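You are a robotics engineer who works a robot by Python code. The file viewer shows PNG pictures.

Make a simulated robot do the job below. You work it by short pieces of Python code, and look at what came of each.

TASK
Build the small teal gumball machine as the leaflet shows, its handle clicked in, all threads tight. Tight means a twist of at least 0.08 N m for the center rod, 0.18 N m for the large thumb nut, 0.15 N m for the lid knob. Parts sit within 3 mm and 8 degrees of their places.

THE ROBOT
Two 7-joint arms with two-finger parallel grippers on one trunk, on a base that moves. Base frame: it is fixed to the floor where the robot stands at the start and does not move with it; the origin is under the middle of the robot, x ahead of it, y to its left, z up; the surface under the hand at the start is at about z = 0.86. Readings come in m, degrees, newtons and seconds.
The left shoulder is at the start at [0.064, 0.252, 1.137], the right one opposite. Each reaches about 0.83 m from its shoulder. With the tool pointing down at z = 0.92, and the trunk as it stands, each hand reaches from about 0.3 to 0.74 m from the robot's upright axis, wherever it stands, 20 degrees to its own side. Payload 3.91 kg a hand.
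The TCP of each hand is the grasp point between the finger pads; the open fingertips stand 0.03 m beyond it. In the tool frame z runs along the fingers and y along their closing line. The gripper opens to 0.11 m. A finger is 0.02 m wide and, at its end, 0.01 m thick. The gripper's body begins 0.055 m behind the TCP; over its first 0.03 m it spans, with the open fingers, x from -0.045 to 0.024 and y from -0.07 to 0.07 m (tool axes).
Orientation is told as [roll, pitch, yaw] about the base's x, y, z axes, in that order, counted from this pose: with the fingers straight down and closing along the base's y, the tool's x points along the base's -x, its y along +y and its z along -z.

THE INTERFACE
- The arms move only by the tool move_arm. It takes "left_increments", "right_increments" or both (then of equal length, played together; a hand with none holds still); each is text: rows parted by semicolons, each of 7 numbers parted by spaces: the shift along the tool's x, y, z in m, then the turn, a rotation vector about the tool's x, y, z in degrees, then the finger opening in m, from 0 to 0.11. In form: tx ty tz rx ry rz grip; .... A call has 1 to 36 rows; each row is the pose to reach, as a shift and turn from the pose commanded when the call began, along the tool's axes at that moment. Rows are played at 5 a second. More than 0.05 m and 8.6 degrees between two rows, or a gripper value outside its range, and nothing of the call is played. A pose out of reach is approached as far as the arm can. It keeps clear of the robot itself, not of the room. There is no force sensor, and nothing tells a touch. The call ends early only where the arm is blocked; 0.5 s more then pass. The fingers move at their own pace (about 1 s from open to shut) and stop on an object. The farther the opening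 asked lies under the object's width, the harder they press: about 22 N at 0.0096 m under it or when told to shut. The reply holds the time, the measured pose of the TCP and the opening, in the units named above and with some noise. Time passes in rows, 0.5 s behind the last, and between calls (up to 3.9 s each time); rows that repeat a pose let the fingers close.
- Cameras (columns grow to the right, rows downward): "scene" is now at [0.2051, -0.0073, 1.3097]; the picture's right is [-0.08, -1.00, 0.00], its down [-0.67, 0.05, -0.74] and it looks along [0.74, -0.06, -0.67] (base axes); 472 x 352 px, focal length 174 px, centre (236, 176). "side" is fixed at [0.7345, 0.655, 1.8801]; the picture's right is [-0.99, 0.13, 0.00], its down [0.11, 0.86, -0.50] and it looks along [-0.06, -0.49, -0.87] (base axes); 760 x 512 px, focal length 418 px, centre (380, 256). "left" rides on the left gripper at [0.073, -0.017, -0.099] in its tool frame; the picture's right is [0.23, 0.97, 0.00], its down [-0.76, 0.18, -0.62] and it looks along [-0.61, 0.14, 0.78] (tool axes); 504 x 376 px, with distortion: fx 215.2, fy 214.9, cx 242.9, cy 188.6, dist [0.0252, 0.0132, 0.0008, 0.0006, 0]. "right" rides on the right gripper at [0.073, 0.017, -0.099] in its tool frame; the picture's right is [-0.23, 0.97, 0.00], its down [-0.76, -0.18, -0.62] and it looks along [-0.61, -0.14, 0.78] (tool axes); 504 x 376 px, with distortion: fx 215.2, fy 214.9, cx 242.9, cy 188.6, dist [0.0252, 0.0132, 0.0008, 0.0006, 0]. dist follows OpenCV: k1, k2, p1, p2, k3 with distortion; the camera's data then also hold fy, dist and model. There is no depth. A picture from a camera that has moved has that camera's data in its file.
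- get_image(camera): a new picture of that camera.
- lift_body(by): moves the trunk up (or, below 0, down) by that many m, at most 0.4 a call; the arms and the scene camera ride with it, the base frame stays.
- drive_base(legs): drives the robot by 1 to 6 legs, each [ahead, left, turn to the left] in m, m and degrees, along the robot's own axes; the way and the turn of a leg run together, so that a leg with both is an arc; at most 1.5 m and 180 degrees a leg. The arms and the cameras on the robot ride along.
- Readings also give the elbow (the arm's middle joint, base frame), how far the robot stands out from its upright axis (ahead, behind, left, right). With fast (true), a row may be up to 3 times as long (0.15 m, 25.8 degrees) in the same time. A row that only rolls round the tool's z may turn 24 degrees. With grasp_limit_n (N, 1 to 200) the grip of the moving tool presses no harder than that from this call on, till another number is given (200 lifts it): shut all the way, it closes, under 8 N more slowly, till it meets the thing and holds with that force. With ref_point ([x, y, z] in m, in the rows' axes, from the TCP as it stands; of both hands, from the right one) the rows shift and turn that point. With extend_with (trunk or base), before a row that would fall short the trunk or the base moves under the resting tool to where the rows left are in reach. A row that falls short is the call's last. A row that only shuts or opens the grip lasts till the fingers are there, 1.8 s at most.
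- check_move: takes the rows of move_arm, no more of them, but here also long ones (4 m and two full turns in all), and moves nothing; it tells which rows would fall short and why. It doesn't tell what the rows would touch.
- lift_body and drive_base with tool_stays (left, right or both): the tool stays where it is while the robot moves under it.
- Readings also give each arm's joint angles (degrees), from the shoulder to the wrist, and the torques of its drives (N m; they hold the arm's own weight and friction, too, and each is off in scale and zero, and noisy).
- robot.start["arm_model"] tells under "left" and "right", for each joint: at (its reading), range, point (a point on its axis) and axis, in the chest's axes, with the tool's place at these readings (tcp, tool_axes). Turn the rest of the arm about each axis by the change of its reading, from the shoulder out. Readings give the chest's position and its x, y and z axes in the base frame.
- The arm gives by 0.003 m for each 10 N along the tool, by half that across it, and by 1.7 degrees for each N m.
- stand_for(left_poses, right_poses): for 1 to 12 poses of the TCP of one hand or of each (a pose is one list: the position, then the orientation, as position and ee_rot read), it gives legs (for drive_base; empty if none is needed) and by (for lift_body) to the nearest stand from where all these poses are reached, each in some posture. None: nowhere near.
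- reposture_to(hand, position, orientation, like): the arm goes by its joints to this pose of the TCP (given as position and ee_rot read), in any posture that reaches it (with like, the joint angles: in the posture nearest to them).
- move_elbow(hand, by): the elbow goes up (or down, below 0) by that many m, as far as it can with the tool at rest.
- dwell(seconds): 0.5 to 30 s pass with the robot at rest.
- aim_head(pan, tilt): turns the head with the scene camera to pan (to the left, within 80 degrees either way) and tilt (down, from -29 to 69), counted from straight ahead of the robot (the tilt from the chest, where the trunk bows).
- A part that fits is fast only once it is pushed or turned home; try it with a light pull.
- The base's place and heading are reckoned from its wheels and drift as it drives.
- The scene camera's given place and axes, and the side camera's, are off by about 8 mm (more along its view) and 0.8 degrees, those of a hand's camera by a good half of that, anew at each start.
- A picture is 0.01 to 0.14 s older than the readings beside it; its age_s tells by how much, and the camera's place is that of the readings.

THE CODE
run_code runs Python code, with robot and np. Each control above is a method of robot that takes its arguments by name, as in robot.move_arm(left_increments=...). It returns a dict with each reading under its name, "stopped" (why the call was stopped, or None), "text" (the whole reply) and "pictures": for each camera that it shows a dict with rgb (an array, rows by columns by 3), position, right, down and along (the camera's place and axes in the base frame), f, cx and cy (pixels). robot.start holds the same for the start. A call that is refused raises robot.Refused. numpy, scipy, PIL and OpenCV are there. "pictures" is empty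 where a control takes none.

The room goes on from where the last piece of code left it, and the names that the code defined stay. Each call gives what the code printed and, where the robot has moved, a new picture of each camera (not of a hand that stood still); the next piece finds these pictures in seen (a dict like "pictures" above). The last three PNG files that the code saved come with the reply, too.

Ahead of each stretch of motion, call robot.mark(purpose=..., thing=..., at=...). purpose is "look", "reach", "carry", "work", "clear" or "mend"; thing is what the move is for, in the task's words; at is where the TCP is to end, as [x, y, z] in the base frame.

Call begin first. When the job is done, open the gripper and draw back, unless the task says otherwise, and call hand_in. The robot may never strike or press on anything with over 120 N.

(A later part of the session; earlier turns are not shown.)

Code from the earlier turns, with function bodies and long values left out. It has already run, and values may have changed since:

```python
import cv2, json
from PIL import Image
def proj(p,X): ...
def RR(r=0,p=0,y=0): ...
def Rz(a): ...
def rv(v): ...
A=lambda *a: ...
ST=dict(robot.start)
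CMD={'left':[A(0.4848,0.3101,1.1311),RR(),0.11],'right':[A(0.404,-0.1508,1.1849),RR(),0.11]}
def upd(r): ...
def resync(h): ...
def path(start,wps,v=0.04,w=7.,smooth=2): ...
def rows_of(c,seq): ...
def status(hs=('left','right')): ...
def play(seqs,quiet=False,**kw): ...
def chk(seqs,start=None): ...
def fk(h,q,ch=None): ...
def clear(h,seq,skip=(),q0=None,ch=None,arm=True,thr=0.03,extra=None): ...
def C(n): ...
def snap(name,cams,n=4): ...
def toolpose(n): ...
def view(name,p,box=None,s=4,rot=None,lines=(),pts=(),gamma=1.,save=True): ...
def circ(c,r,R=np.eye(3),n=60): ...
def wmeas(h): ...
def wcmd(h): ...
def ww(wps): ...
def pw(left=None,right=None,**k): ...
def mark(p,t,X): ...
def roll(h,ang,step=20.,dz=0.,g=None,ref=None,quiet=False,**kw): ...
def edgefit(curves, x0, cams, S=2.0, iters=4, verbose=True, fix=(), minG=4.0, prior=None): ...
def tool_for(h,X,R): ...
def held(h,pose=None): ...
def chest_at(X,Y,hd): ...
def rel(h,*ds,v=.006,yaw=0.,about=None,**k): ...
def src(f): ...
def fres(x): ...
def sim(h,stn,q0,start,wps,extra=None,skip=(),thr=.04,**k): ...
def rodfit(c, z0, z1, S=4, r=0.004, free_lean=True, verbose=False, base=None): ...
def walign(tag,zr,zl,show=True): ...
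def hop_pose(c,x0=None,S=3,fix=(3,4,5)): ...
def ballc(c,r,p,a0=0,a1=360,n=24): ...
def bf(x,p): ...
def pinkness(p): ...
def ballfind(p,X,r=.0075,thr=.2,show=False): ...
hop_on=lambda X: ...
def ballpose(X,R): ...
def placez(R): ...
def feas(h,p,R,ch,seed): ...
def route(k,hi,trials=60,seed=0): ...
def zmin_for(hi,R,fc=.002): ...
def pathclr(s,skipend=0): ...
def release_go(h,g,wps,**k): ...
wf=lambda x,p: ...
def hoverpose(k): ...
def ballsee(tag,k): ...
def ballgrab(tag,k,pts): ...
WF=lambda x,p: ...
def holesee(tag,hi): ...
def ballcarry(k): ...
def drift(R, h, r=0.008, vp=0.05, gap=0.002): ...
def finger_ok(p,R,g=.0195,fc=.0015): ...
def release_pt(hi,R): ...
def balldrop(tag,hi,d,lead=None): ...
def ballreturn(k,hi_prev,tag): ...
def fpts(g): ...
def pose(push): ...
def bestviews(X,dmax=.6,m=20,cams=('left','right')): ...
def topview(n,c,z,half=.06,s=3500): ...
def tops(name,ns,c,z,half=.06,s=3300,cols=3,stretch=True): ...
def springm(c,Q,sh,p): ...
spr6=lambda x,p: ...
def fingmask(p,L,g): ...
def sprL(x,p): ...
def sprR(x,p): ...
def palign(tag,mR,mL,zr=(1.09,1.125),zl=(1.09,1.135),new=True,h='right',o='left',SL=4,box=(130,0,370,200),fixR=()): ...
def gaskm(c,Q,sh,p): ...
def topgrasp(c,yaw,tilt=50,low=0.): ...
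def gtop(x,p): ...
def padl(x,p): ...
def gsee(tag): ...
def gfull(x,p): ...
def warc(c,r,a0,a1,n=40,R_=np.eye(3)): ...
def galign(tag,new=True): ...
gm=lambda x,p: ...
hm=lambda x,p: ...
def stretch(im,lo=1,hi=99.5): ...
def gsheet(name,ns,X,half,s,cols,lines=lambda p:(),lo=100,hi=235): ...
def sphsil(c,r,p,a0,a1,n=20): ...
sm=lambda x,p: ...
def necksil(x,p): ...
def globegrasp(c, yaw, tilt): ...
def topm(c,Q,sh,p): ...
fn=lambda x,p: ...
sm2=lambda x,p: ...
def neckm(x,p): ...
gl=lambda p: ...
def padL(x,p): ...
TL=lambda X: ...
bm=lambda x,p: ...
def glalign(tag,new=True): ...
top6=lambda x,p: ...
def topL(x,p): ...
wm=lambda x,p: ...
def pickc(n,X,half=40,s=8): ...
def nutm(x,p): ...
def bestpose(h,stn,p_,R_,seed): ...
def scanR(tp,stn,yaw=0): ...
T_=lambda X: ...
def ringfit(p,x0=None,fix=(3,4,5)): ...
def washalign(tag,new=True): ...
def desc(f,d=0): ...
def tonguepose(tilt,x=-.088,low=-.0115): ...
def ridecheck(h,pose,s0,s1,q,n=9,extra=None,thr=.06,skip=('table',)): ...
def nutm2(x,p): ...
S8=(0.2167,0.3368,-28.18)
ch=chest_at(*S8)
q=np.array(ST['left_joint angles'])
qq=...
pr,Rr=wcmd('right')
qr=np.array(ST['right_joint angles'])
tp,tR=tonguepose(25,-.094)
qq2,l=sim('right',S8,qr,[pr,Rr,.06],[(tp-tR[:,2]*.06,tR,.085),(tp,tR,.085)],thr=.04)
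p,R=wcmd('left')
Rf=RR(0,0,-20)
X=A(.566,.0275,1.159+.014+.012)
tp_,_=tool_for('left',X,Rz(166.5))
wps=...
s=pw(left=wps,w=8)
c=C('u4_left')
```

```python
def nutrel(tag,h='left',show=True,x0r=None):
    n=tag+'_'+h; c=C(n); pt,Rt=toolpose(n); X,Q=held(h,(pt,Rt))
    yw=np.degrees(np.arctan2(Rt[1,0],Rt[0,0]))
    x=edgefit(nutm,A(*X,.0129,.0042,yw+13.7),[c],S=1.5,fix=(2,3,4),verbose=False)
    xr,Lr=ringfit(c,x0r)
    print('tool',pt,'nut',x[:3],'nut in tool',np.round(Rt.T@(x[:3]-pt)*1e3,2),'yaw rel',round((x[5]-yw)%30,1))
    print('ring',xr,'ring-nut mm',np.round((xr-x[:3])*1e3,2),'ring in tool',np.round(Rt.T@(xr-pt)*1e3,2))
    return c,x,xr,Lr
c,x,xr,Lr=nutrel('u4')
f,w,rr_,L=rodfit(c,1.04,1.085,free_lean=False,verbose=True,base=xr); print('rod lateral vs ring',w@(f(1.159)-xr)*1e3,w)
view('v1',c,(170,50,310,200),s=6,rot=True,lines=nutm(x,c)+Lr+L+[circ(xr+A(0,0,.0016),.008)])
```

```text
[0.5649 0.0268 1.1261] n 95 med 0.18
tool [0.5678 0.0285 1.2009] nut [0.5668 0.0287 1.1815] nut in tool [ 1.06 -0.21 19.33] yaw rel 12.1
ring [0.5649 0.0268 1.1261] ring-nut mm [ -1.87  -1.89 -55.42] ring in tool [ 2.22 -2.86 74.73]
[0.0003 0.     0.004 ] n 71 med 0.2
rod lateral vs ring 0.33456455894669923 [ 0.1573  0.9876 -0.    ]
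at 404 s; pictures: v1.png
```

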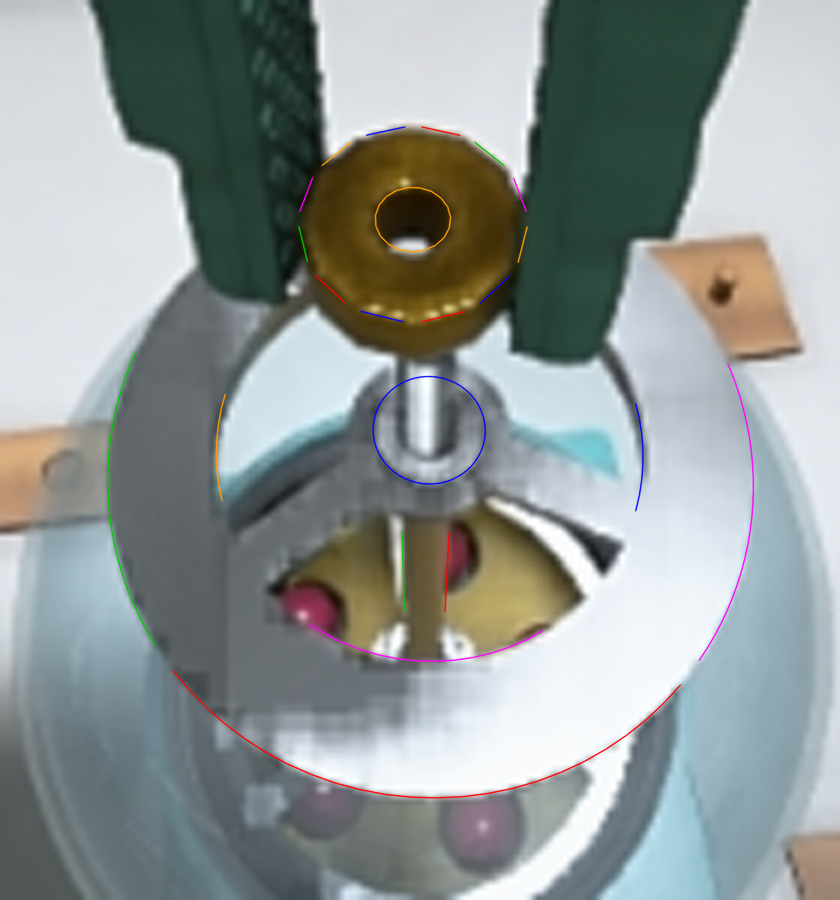

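```python
xr4,x4=xr.copy(),x.copy(); pt4,Rt4=toolpose('u4_left')
roll('left',-92,step=23)
snap('u5',['left'],n=6)
c,x,xr,Lr=nutrel('u5')
f,w,rr_,L=rodfit(c,1.04,1.085,free_lean=False,verbose=True,base=xr); print('rod lateral vs ring',w@(f(1.159)-xr)*1e3,w)
view('v1',c,(170,50,310,200),s=6,rot=True,lines=nutm(x,c)+Lr+L+[circ(xr+A(0,0,.0016),.008)])
pt5,Rt5=toolpose('u5_left'); a=Rt4.T@(xr4-pt4); b=Rt5.T@(xr-pt5); Q=Rt5.T@Rt4
cc=np.linalg.solve(np.eye(2)-Q[:2,:2],b[:2]-Q[:2,:2]@a[:2]); print('roll axis in tool at ring depth',cc*1e3)
```

```text
left pos [0.5693 0.0229 1.2048] rot [0.0, -0.2, 72.0] grip 0.0243 | err mm [0.2 1.1 0.5] deg [ 0.19 -0.06 -0.18]
   q [134.9, -11.6, -113.4, 60.8, 133.1, -83.5, 162.6] tau [18.75, 4.63, 3.76, -5.52, -0.08, 0.03, -0.13] elbow [0.5521, 0.3308, 1.4096]
   t 405.7 base [0.2177, 0.3301, -28.0] chest [0.2166, 0.3264, 1.2476] trunk [-0.498, 0.016]
[0.5651 0.0285 1.1277] n 96 med 0.09
tool [0.5676 0.0291 1.2043] nut [0.5672 0.0282 1.1849] nut in tool [ 1.07  0.18 19.33] yaw rel 13.9
ring [0.5651 0.0285 1.1277] ring-nut mm [ -2.08   0.28 -57.25] ring in tool [ 1.71  2.22 76.58]
[0.001  0.     0.0041] n 63 med 0.3
rod lateral vs ring 1.0275936626430566 [-0.9974  0.0725  0.    ]
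roll axis in tool at ring depth [-0.495  -0.5738]
at 406 s; pictures: scene, left, side, v1.png
```

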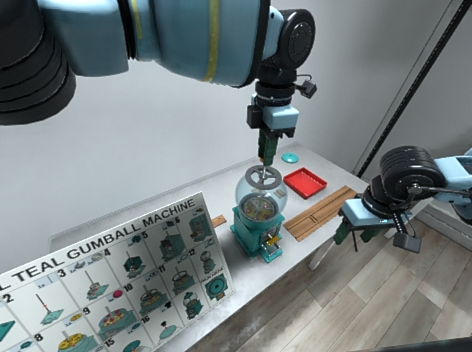

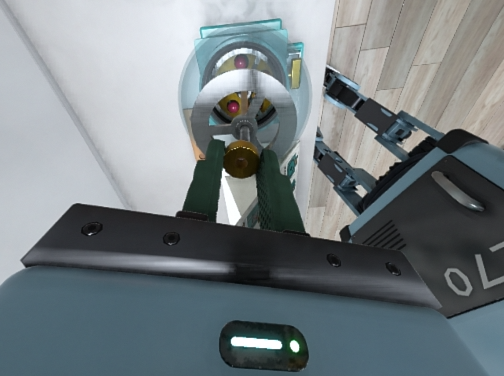

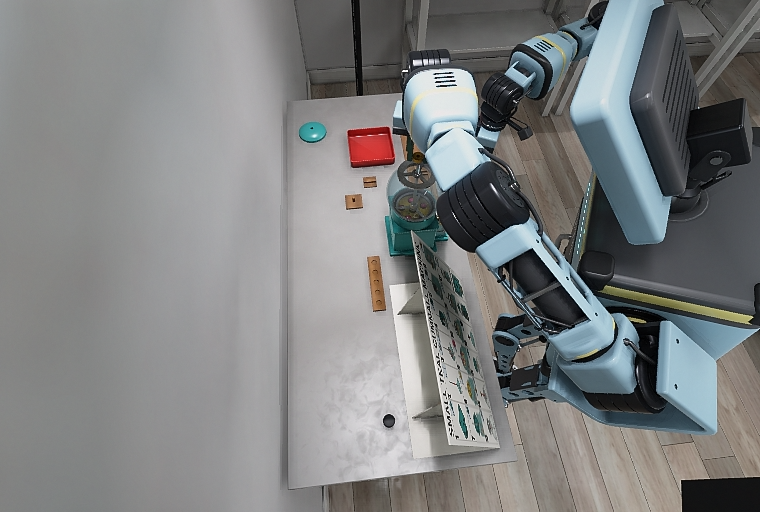

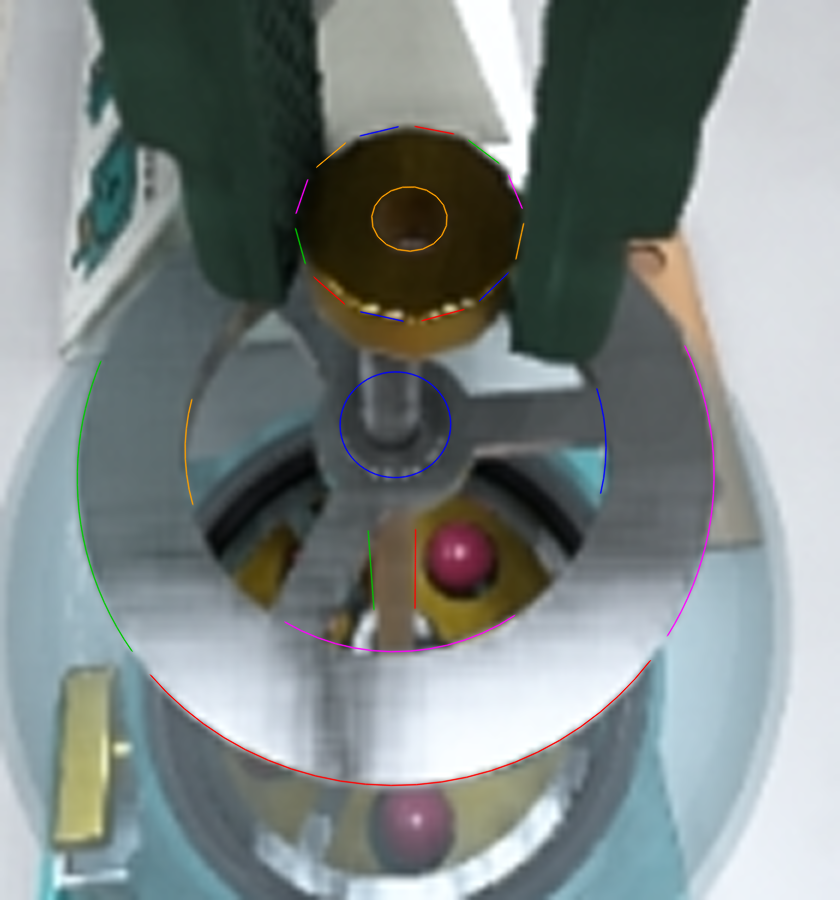

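```python
xr5,x5=xr.copy(),x.copy()
ims=[]
for n,xr_,x_ in(('u4_left',xr4,x4),('u5_left',xr5,x5)):
    c=C(n); v=xr_-c['position']; v[2]=0; v/=np.linalg.norm(v); w=np.cross(A(0,0,1),v)
    # unwarp: lateral offset (mm) vs height on the plane through the ring centre
    lat=np.linspace(-.014,.014,420); zz=np.linspace(.045,-.075,900)
    P=xr_[None,None]+lat[None,::-1,None]*w+zz[:,None,None]*A(0,0,1)
    uv=proj(c,P.reshape(-1,3)).reshape(900,420,2).astype(np.float32)
    im=cv2.remap(c['rgb'].astype(np.float32),uv[...,0],uv[...,1],cv2.INTER_CUBIC); im=(np.clip(im/255,0,1)**.7*255).astype(np.uint8).copy()
    for o in(-.004,.004): 
        k=int(round((.014-o)/.028*419)); im[::12,k]=(255,0,0); im[1::12,k]=(255,0,0)
    ims.append(im); print(w)
Image.fromarray(np.concatenate(ims,1)).save('v1.png')
```

```text
[ 0.1573  0.9876 -0.    ]
[-0.9974  0.0725  0.    ]
at 406 s; pictures: v1.png
```

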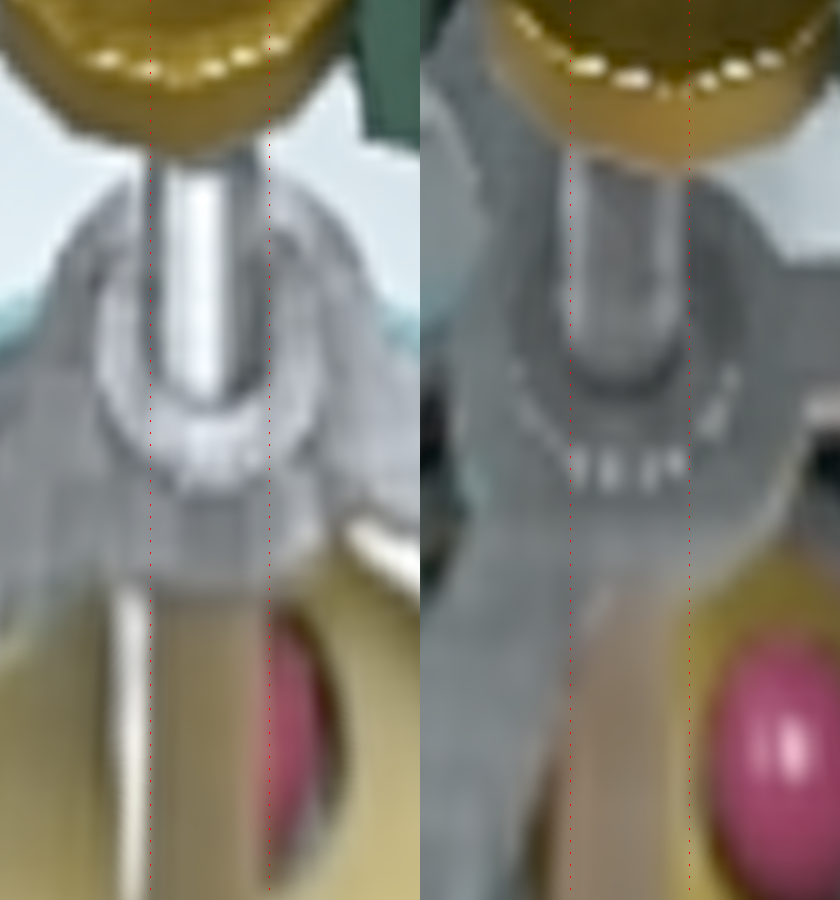

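```python
RODOFF=A(-.00044,.0005,0)
rel('left',(-.0025,.0008,-.006),(-.0025,.0008,-.011),v=.004)
snap('u6',['left'],n=6)
c,x,xr,Lr=nutrel('u6'); print('rod-nut',np.round((xr+RODOFF-x[:3])*1e3,2),'gap',round((x[2]-.012-(xr[2]+.0313))*1e3,1))
def unwarp(items,zt=.065,zb=-.03,half=.016,marks=(-.004,.004)):
    ims=[]
    for n,X in items:
        c=C(n); v=X-c['position']; v[2]=0; v/=np.linalg.norm(v); w=np.cross(A(0,0,1),v)
        H=int((zt-zb)*7500); W_=int(2*half*15000)
        lat=np.linspace(-half,half,W_); zz=np.linspace(zt,zb,H)
        P=X[None,None]+lat[None,::-1,None]*w+zz[:,None,None]*A(0,0,1)
        uv=proj(c,P.reshape(-1,3)).reshape(H,W_,2).astype(np.float32)
        im=cv2.remap(c['rgb'].astype(np.float32),uv[...,0],uv[...,1],cv2.INTER_CUBIC); im=(np.clip(im/255,0,1)**.7*255).astype(np.uint8).copy()
        for o in marks:
            k=int(round((half-o)/(2*half)*(W_-1))); im[::12,k]=(255,0,0); im[1::12,k]=(255,0,0)
        ims.append(im); print('left in picture =',np.round(w,2))
    Image.fromarray(np.concatenate(ims,1)).save('v2.png')
unwarp([('u6_left',xr+RODOFF)])
view('v1',c,(170,50,310,200),s=6,rot=True,lines=nutm(x,c)+Lr)
```

```text
left pos [0.5676 0.0238 1.1922] rot [0.0, -0.2, 71.9] grip 0.0243 | err mm [ 1.   1.2 -1.1] deg [ 0.19 -0.06 -0.28]
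   q [134.2, -11.2, -113.7, 62.8, 132.4, -81.9, 163.6] tau [19.06, 4.8, 4.24, -5.45, -0.04, -0.12, -0.17] elbow [0.5554, 0.3291, 1.405]
   t 407.1 base [0.2177, 0.3301, -28.0] chest [0.2168, 0.3263, 1.2476] trunk [-0.498, 0.016]
[0.565  0.0282 1.1274] n 97 med 0.18
tool [0.5656 0.0296 1.1912] nut [0.5653 0.0293 1.1719] nut in tool [ 0.49  0.12 19.33] yaw rel 9.7
ring [0.565  0.0282 1.1274] ring-nut mm [ -0.33  -1.08 -44.48] ring in tool [ 1.82  0.08 63.81]
rod-nut [ -0.77  -0.58 -44.48] gap 1.2
left in picture = [-1.   0.1  0. ]
at 407 s; pictures: scene, left, side, v2.png, v1.png
```

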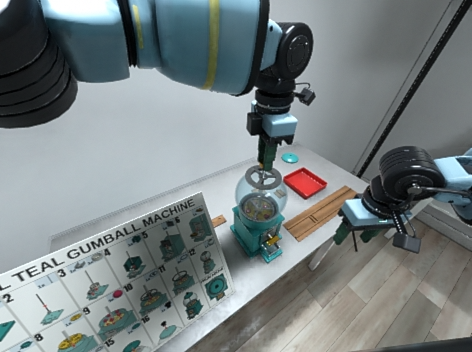

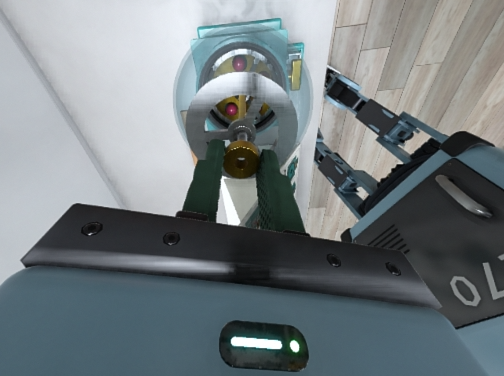

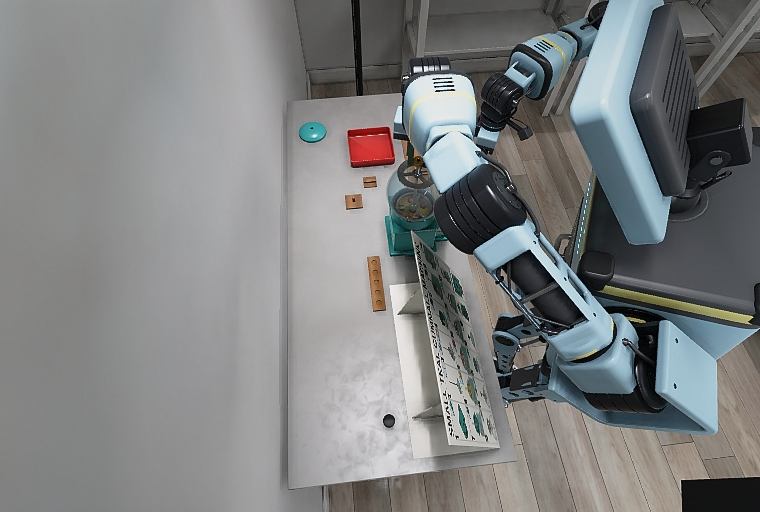

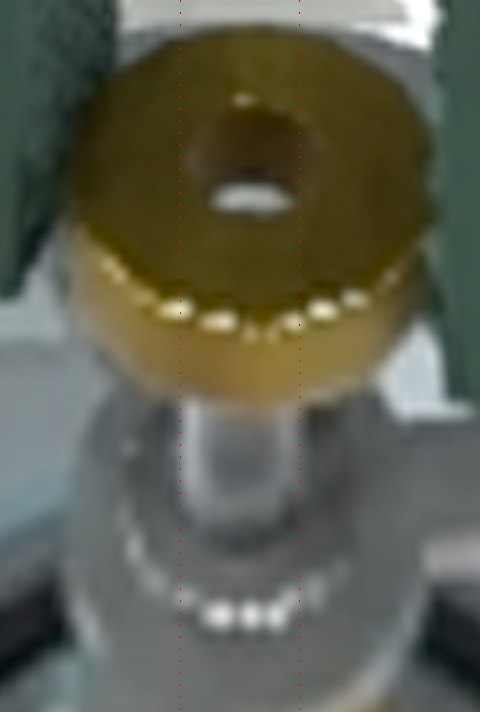

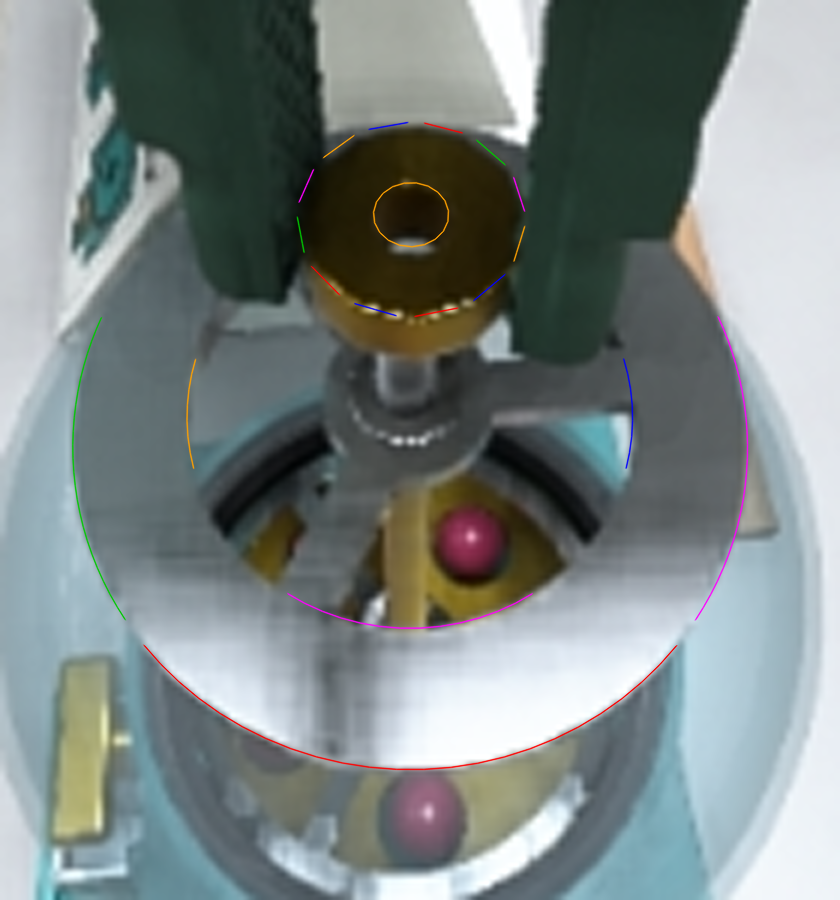

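```python
def ringtool(tag,h='left',x0=None,show=True):
    n=tag+'_'+h; c=C(n); pt,Rt=toolpose(n); xr,Lr=ringfit(c,x0); X,Q=held(h,(pt,Rt))
    print('tool',pt,'ring',xr,'| rod-tool mm',np.round((xr+RODOFF-pt)*1e3,2),'rod in tool',np.round(Rt.T@(xr+RODOFF-pt)*1e3,2),'| part top over ring',round((X[2]-xr[2])*1e3,2),'rod-part',np.round((xr+RODOFF-X)[:2]*1e3,2))
    if show: view('v1',c,(170,50,310,200),s=6,rot=True,lines=Lr+[circ(X,.0129),circ(X,.0042)],gamma=.75)
    return xr,pt,Rt
rel('left',(-.0008,.0001,0),(-.0008,.0001,-.005),v=.002)
snap('u7',['left'],n=6); xr,pt,Rt=ringtool('u7')
```

```text
left pos [0.5683 0.0232 1.187 ] rot [0.0, -0.2, 71.9] grip 0.0243 | err mm [ 2.5  0.5 -1.3] deg [ 0.19 -0.06 -0.28]
   q [134.0, -11.1, -113.8, 63.4, 132.1, -81.3, 164.0] tau [18.98, 5.24, 4.02, -4.68, -0.1, 0.01, -0.12] elbow [0.5561, 0.3337, 1.4063]
   t 408.2 base [0.2177, 0.3301, -28.0] chest [0.2168, 0.3262, 1.2476] trunk [-0.498, 0.016]
[0.5638 0.0282 1.1274] n 96 med 0.17
tool [0.5636 0.0299 1.1876] ring [0.5638 0.0282 1.1274] | rod-tool mm [ -0.2   -1.17 -60.21] rod in tool [ 1.45 -0.06 60.2 ] | part top over ring 40.87 rod-part [-0.08 -0.12]
at 408 s; pictures: scene, left, side, v1.png
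```

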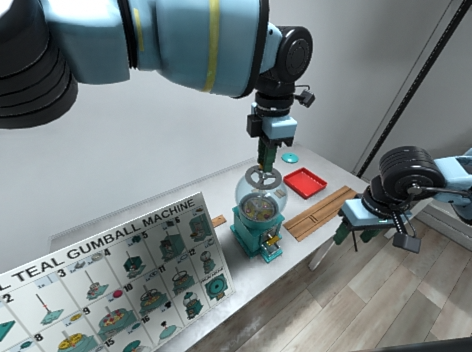

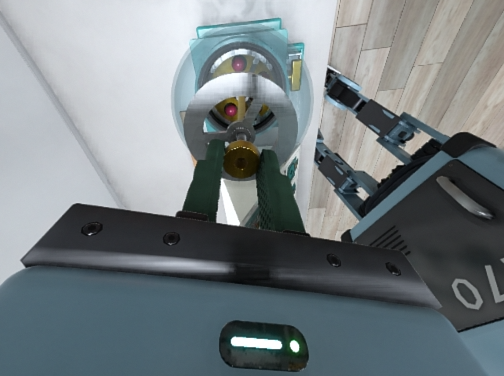

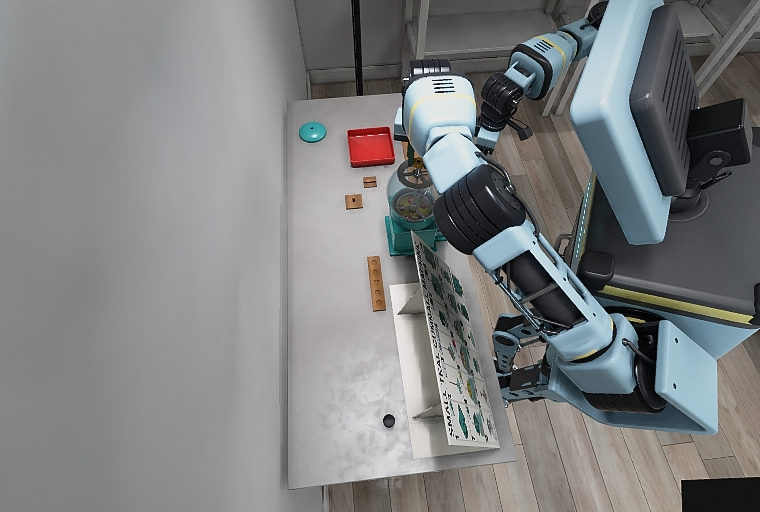

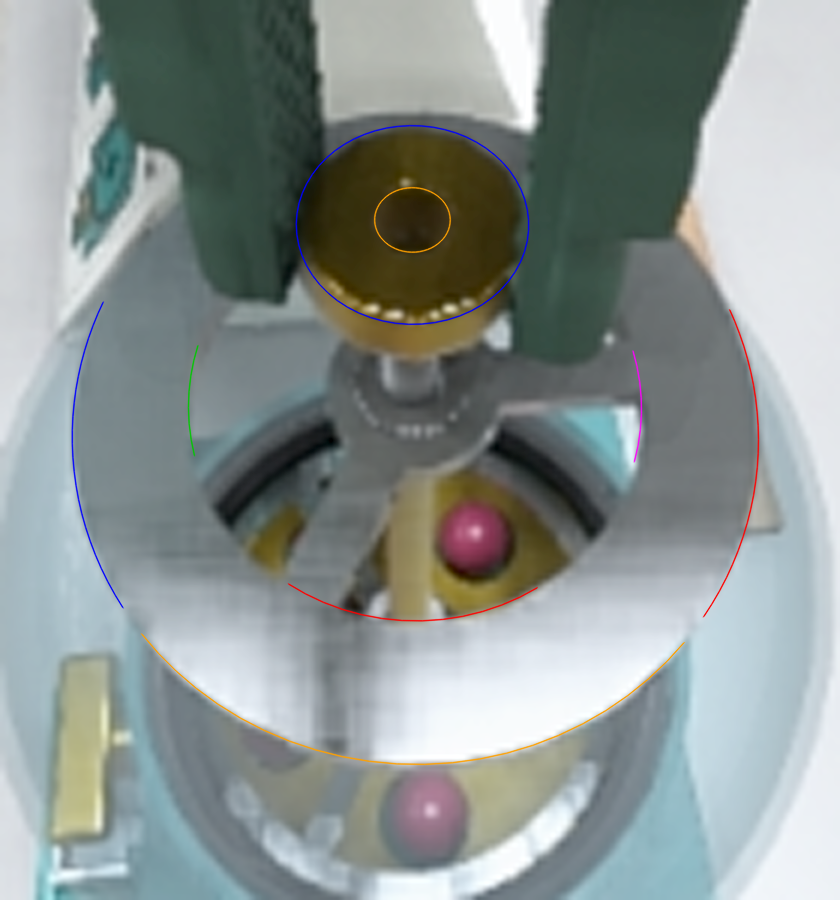

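```python
rel('left',(0,0,-.005),v=.002)
snap('u8',['left'],n=6); xr,pt,Rt=ringtool('u8')
```

```text
left pos [0.5673 0.0226 1.1825] rot [-0.1, -0.2, 71.9] grip 0.0243 | err mm [ 1.5 -0.1 -0.8] deg [ 0.16 -0.16 -0.28]
   q [133.6, -11.2, -114.0, 63.7, 131.8, -80.8, 164.2] tau [18.69, 5.37, 4.3, -5.01, -0.07, 0.04, -0.14] elbow [0.5544, 0.3309, 1.4024]
   t 409.3 base [0.2177, 0.33, -28.0] chest [0.2168, 0.3262, 1.2476] trunk [-0.498, 0.016]
[0.5653 0.0289 1.1273] n 93 med 0.18
tool [0.5647 0.03   1.1822] ring [0.5653 0.0289 1.1273] | rod-tool mm [  0.14  -0.53 -54.88] rod in tool [ 0.66 -0.17 54.87] | part top over ring 35.54 rod-part [0.26 0.54]
at 409 s; pictures: scene, left, side, v1.png
```

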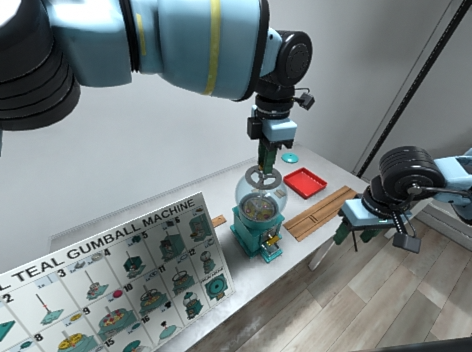

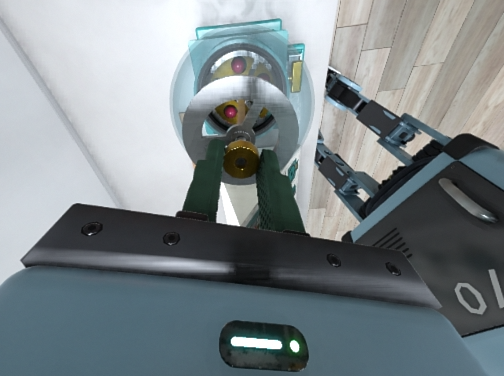

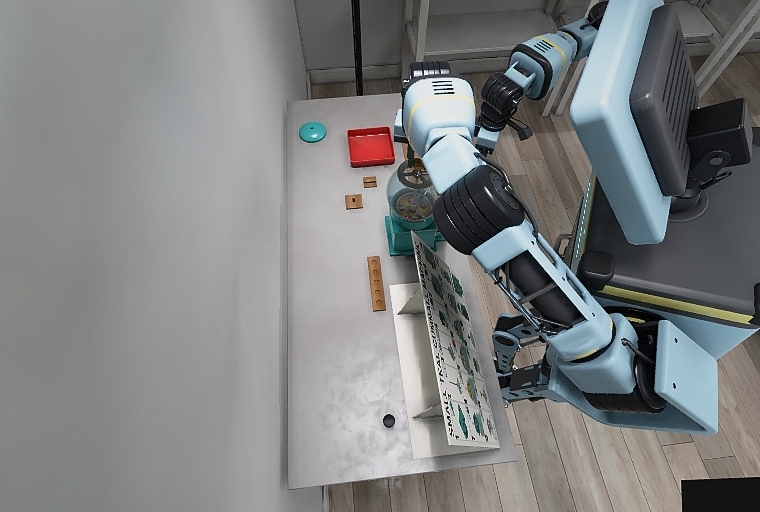

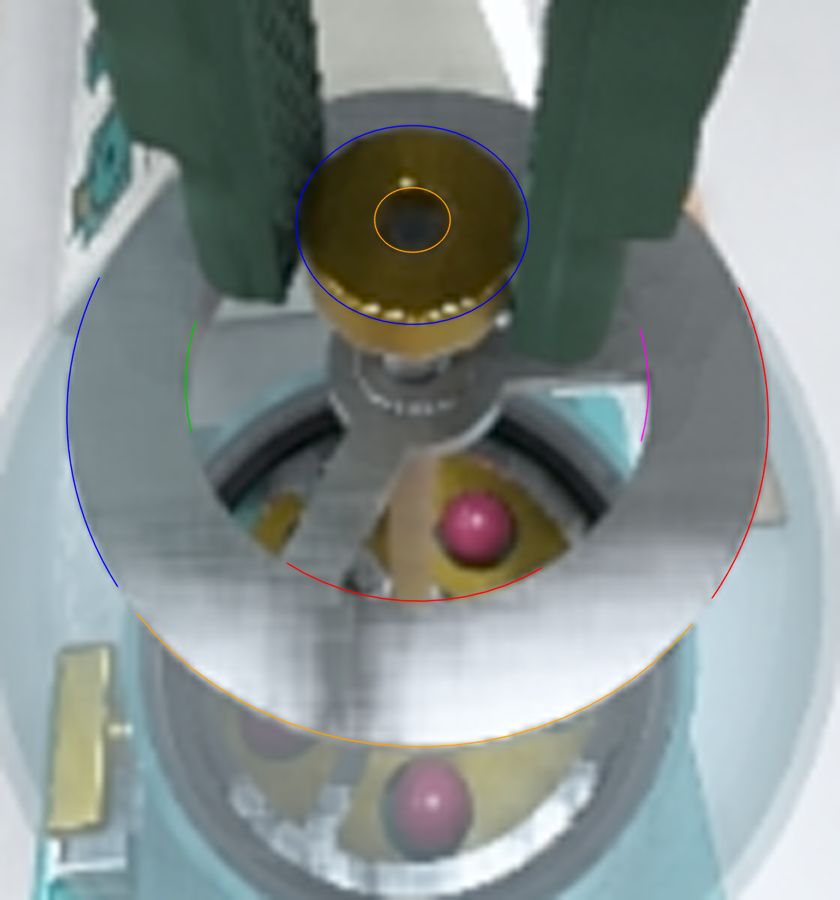

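```python
mark('carry','thumb nut',wcmd('left')[0]+A(0,0,-.02))
rel('left',(0,.0002,-.013),v=.003)
snap('u9',['left'],n=6); xr,pt,Rt=ringtool('u9')
```

```text
left pos [0.5663 0.0233 1.1692] rot [0.0, -0.2, 71.9] grip 0.0243 | err mm [ 0.5  0.4 -1.1] deg [ 0.19 -0.06 -0.28]
   q [132.6, -11.0, -114.4, 65.1, 130.9, -79.3, 164.9] tau [18.97, 5.03, 4.14, -5.08, -0.03, 0.0, -0.13] elbow [0.5625, 0.3289, 1.3951]
   t 411.0 base [0.2177, 0.3301, -28.0] chest [0.2169, 0.3262, 1.2476] trunk [-0.498, 0.016]
[0.5648 0.0276 1.1278] n 96 med 0.17
tool [0.564  0.0291 1.1688] ring [0.5648 0.0276 1.1278] | rod-tool mm [  0.3   -1.01 -41.09] rod in tool [ 1.04 -0.58 41.08] | part top over ring 21.75 rod-part [0.45 0.03]
at 411 s; pictures: scene, left, side, v1.png
```

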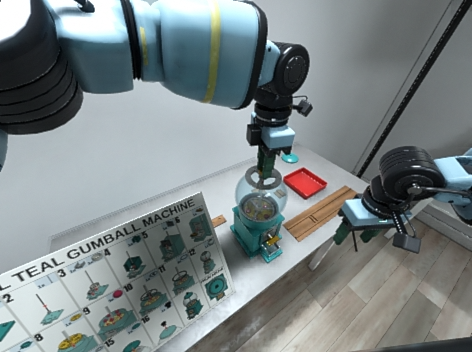

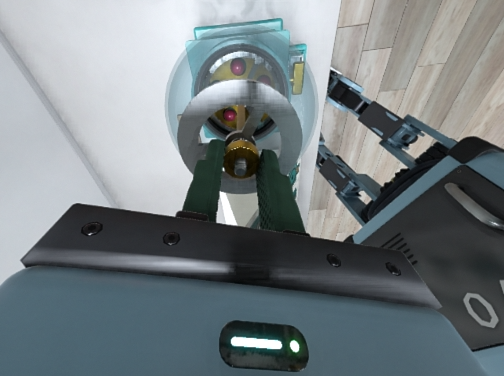

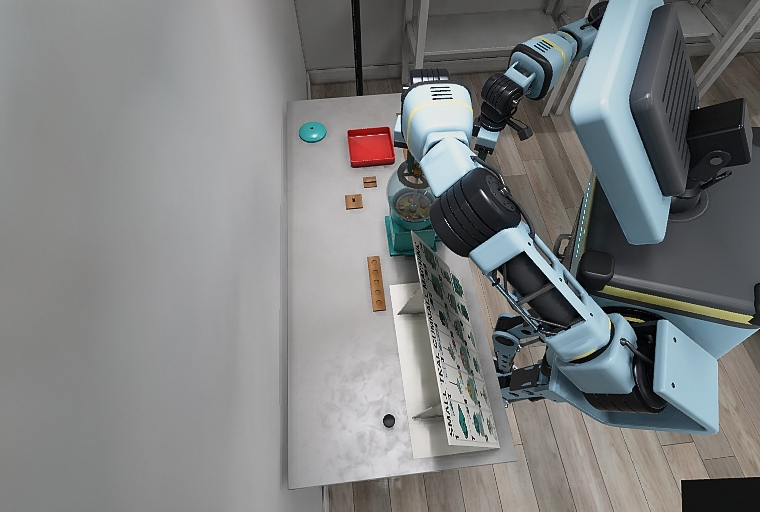

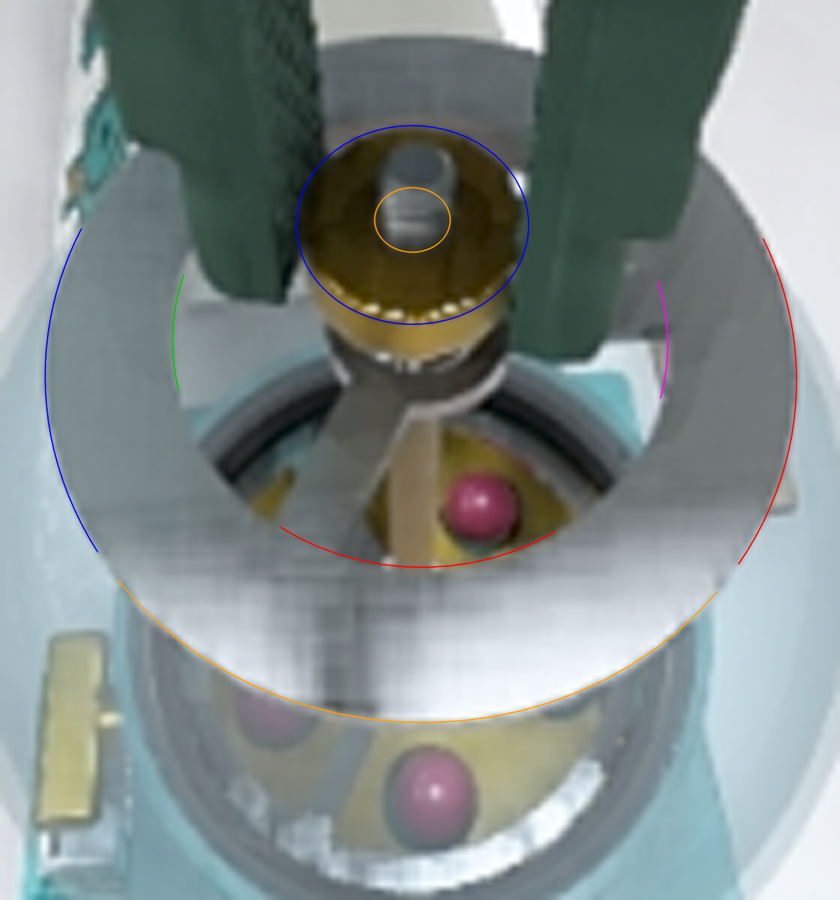

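```python
rel('left',(.0003,0,-.006),v=.002)
snap('ua',['left'],n=6); xr,pt,Rt=ringtool('ua')
```

```text
left pos [0.5667 0.0232 1.1669] rot [-0.1, -0.1, 71.9] grip 0.0243 | err mm [0.6 0.3 2.6] deg [ 0.06 -0.13 -0.28]
   q [132.3, -10.9, -114.5, 65.1, 130.7, -79.0, 165.0] tau [14.57, 2.73, 2.45, -3.19, -0.12, -0.09, -0.18] elbow [0.5596, 0.3303, 1.3992]
   t 412.4 base [0.2177, 0.33, -28.0] chest [0.2163, 0.3265, 1.2477] trunk [-0.498, 0.016]
[0.5643 0.0278 1.1282] n 96 med 0.16
tool [0.5641 0.029  1.1672] ring [0.5643 0.0278 1.1282] | rod-tool mm [ -0.27  -0.69 -39.  ] rod in tool [ 0.81  0.12 39.  ] | part top over ring 19.67 rod-part [-0.13  0.41]
at 412 s; pictures: scene, side, v1.png
```

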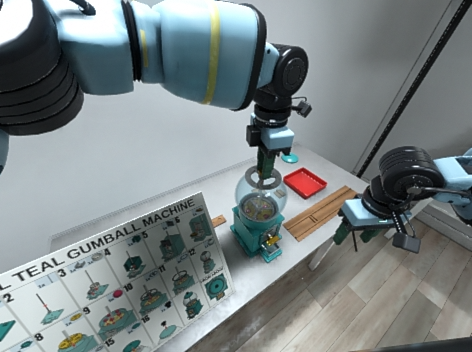

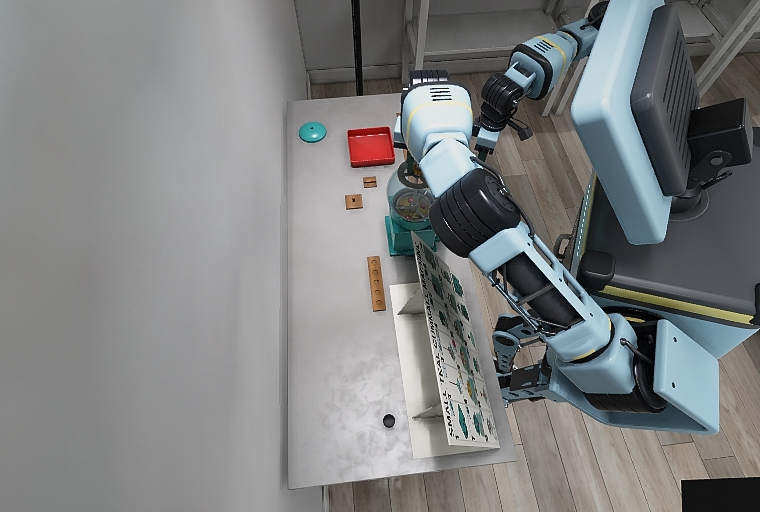

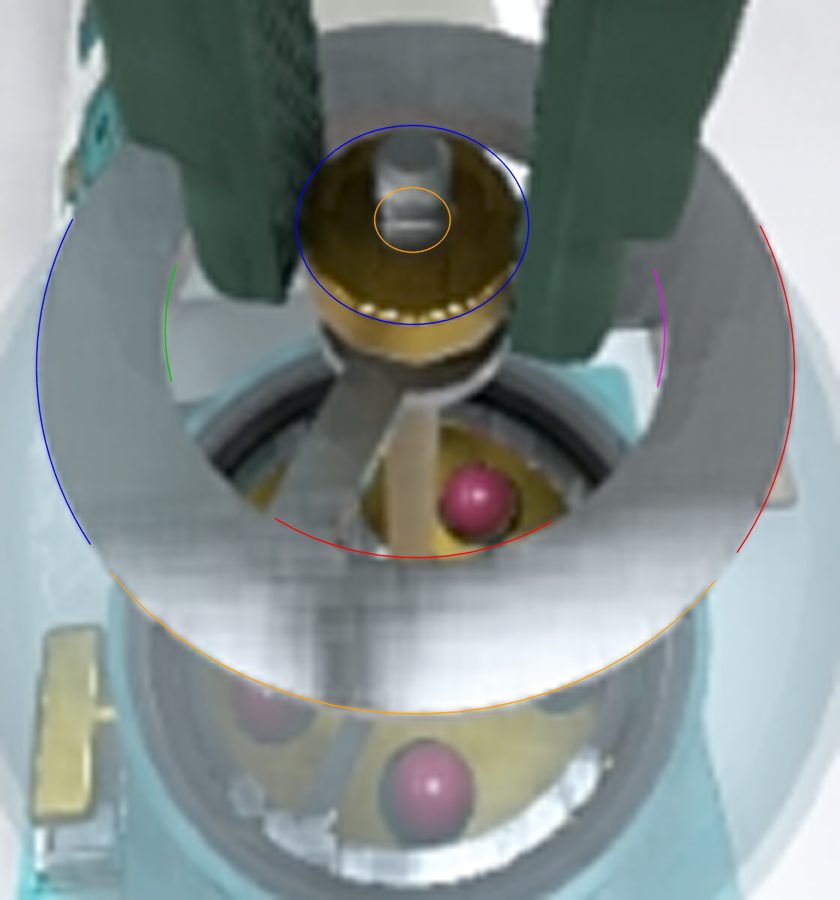

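```python
def rollc(h,ang,c=(0,0),step=22.,dz=0.,g=None,quiet=False,**kw):
    # roll about the axis through the tool point c
    p,R,g0=CMD[h]; n=int(np.ceil(abs(ang)/step)); g=g0 if g is None else g; c=A(c[0],c[1],0)
    u=np.r_[0.5,np.ones(n-1),0.5] if n>2 else np.ones(n); u=np.cumsum(u)/u.sum()
    sh=lambda t:c-rv([0,0,ang*t])@c+A(0,0,dz*t)
    rows='; '.join('%.5f %.5f %.5f 0 0 %.3f %.4f'%(*sh(t),ang*t,g) for t in u)
    k=robot.check_move(**{h+'_increments':rows})['text']
    if 'every row is in reach' not in k: raise RuntimeError(k)
    r=upd(robot.move_arm(**{h+'_increments':rows},**kw))
    CMD[h]=[p+R@sh(1),R@rv([0,0,ang]),g]
    if r['stopped']: print('STOPPED',r['text']); resync(h)
    if not quiet: status([h])
    return r
mark('work','thumb nut',wcmd('left')[0]+A(0,0,-.005))
try:
    rollc('left',330,c=(.0009,-.0001),step=20)
    snap('ub',['left'],n=6); xr,pt,Rt=ringtool('ub')
except Exception as e: print('ERR',repr(e)[:600])
```

```text
left pos [0.5672 0.0227 1.1656] rot [-0.1, 0.2, 102.1] grip 0.0243 | err mm [ 1.6 -0.2  1.3] deg [-0.17 -0.14 -0.08]
   q [112.5, -7.5, -85.9, 65.2, 99.2, -96.9, -156.3] tau [18.11, 1.38, 4.49, -1.02, -0.12, -0.38, -0.22] elbow [0.5943, 0.3276, 1.3155]
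   t 416.6 base [0.2177, 0.3301, -28.0] chest [0.2152, 0.3273, 1.2499] trunk [-0.498, 0.016]
[0.5649 0.0277 1.1284] n 99 med 0.17
tool [0.5643 0.029  1.1657] ring [0.5649 0.0277 1.1284] | rod-tool mm [  0.2   -0.76 -37.27] rod in tool [ 0.61 -0.04 37.27] | part top over ring 17.95 rod-part [-0.22  0.39]
at 417 s; pictures: scene, left, side, v1.png
```

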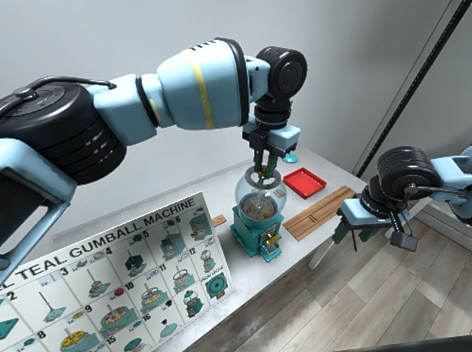

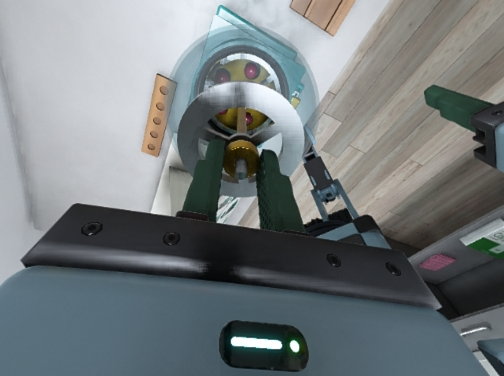

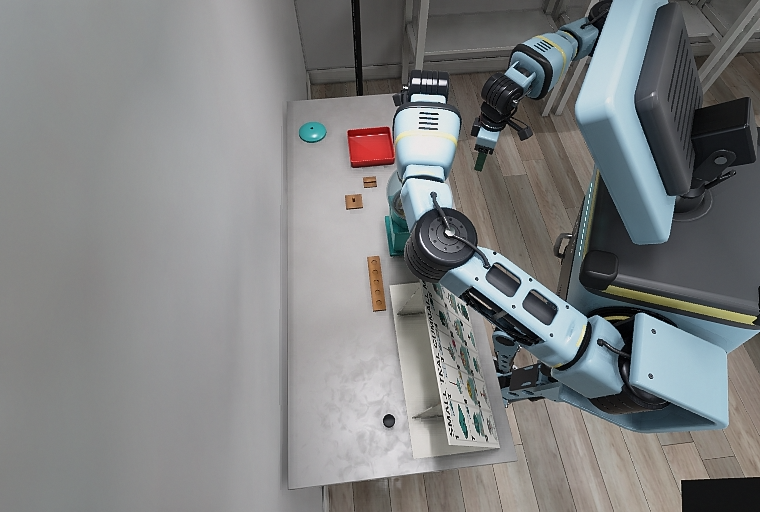

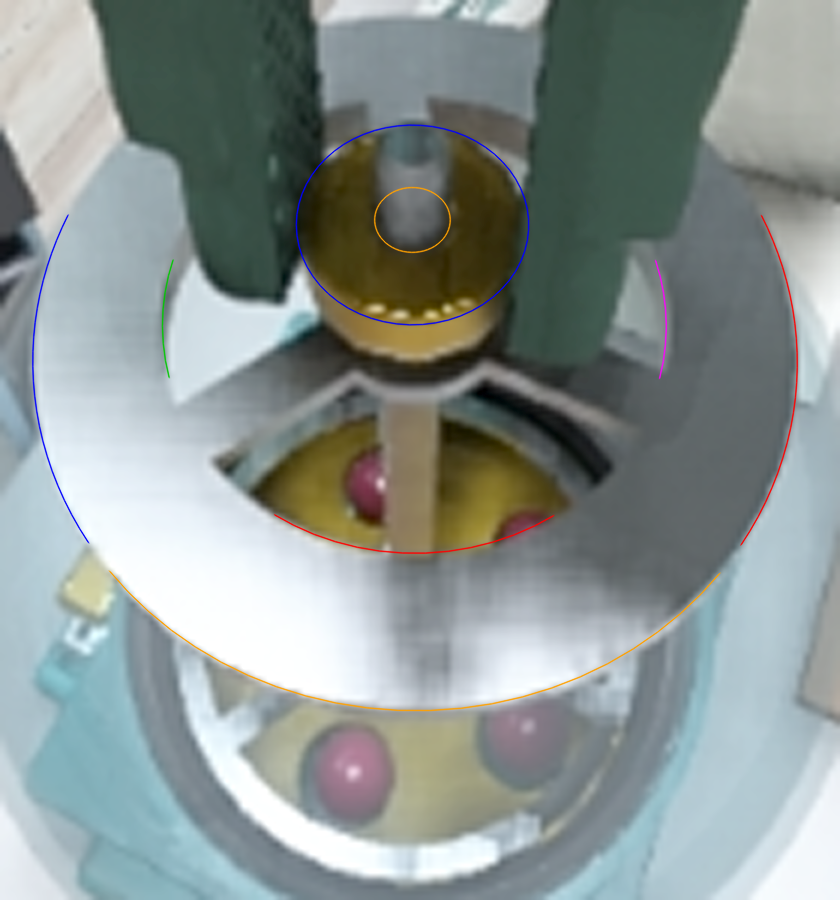

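```python
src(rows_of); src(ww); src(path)
tp,tR=tonguepose(25,-.094); pre=tp-tR[:,2]*.035
pr,Rr=wcmd('right')
sr=pw(right=[(A(.40,-.01,1.0),RR(0,-15,-10),.08,.02),(pre,tR,.085,.012)])['right']; print(len(sr),chk({'right':sr})); clear('right',sr,thr=.05)
p,R=wcmd('left'); print(p,wmeas('left')[0])
```

```text
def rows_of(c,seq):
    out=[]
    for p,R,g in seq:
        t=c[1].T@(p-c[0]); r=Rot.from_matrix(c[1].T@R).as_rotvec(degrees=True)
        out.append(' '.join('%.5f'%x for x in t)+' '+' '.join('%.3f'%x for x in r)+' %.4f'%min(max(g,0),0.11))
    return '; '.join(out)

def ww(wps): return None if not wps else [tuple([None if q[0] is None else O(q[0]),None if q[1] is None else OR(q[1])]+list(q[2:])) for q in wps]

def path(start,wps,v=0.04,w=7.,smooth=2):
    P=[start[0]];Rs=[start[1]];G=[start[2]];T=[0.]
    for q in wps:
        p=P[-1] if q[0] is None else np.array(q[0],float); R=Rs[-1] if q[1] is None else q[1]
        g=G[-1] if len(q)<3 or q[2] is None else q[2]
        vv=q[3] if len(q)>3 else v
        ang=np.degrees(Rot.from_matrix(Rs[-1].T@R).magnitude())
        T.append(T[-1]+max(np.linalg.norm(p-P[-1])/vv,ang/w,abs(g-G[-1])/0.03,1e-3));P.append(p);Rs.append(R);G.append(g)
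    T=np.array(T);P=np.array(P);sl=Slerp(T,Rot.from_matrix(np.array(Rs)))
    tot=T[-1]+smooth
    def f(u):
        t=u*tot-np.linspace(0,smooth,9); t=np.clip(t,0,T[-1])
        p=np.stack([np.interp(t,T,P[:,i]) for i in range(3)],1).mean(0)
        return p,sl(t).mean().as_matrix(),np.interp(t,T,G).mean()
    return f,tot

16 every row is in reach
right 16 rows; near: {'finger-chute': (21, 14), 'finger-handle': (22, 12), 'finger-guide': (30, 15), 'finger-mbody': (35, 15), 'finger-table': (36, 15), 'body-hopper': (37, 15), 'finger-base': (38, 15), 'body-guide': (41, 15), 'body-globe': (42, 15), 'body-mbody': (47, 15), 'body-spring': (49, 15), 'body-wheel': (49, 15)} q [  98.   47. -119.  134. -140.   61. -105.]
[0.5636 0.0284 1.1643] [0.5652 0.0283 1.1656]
at 417 s; pictures: scene, side
```

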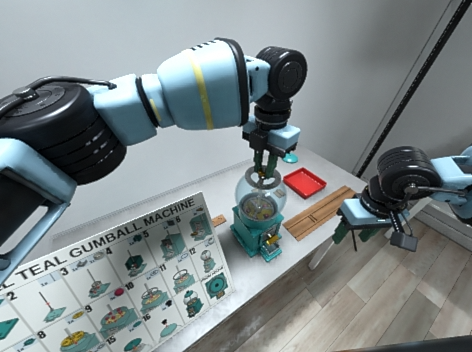

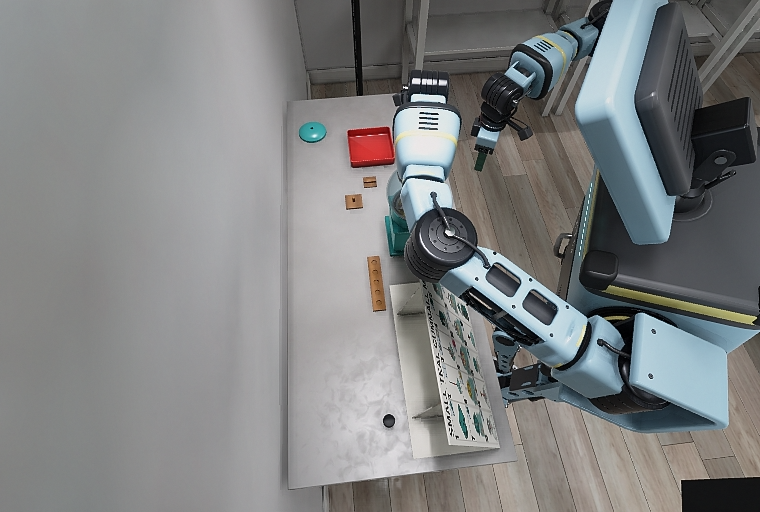

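```python
def both(lrows,sr=None,**kw):
    # lrows: list of (shift tool(3), roll deg, grip) for the left; sr: sequence for the right (padded)
    p,R,g0=CMD['left']; a={'left_increments':'; '.join('%.5f %.5f %.5f 0 0 %.3f %.4f'%(*t,an,g) for t,an,g in lrows)}
    if sr is not None:
        sr=list(sr)+[sr[-1]]*(len(lrows)-len(sr)); assert len(sr)==len(lrows); a['right_increments']=rows_of(CMD['right'],sr)
    k=robot.check_move(**a)['text']
    if 'every row is in reach' not in k: raise RuntimeError(k)
    r=upd(robot.move_arm(**a,**kw)); t,an,g=lrows[-1]; CMD['left']=[p+R@np.array(t),R@rv([0,0,an]),g]
    if sr is not None: CMD['right']=list(sr[-1])
    if r['stopped']:
        print('STOPPED',r['text']); resync('left'); resync('right')
    status(['left']+(['right'] if sr is not None else [])); return r
def backrows(ang,dw,gopen=.038,step=22.5,close=None):
    R=wcmd('left')[1]; t=R.T@np.array(dw); n=int(np.ceil(abs(ang)/step))
    rows=[(t*0,0,gopen)]+[(t*(i+1)/n,ang*(i+1)/n,gopen) for i in range(n)]
    if close is not None: rows+=[(t,ang,gopen),(t,ang,close)]
    return rows
mark('reach','base (to hold it while the thumb nut is turned)',pre)
lr=backrows(-330,(.0002,-.0007,.001)); print(len(lr))
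both(lr+[lr[-1]],[tuple(CMD['right'])]+list(sr))
snap('uc',['left','right'],n=6); xr,pt,Rt=ringtool('uc')
view('v2',C('uc_right'),(100,0,400,240),s=3,rot=True)
```

```text
16
left pos [0.5667 0.0228 1.1657] rot [-0.2, 0.0, 72.2] grip 0.0385 | err mm [0.9 0.6 0.4] deg [-0.06 -0.19  0.02]
   q [130.3, -10.9, -113.7, 64.7, 129.1, -79.3, 165.7] tau [18.73, 3.78, 4.58, -4.87, 0.03, -0.11, -0.15] elbow [0.562, 0.3284, 1.3946]
right pos [0.4565 0.0241 0.9264] rot [0.1, -25.0, -0.6] grip 0.085 | err mm [ 1.6  0.8 -0.4] deg [ 0.09 -0.   -0.14]
   q [96.6, 47.4, -117.7, 133.6, -140.0, 61.2, -105.5] tau [11.97, 0.15, 6.88, 2.95, -0.34, -0.25, 0.04] elbow [0.22, -0.2173, 1.2155]
   t 420.7 base [0.2177, 0.3301, -28.0] chest [0.2152, 0.3275, 1.2504] trunk [-0.498, 0.016]
[0.5645 0.0272 1.1288] n 89 med 0.17
tool [0.5643 0.0281 1.1647] ring [0.5645 0.0272 1.1288] | rod-tool mm [ -0.29  -0.43 -35.92] rod in tool [ 0.6   0.17 35.92] | part top over ring 16.59 rod-part [-0.15  0.65]
at 421 s; pictures: scene, right, left, side, v1.png, v2.png
```

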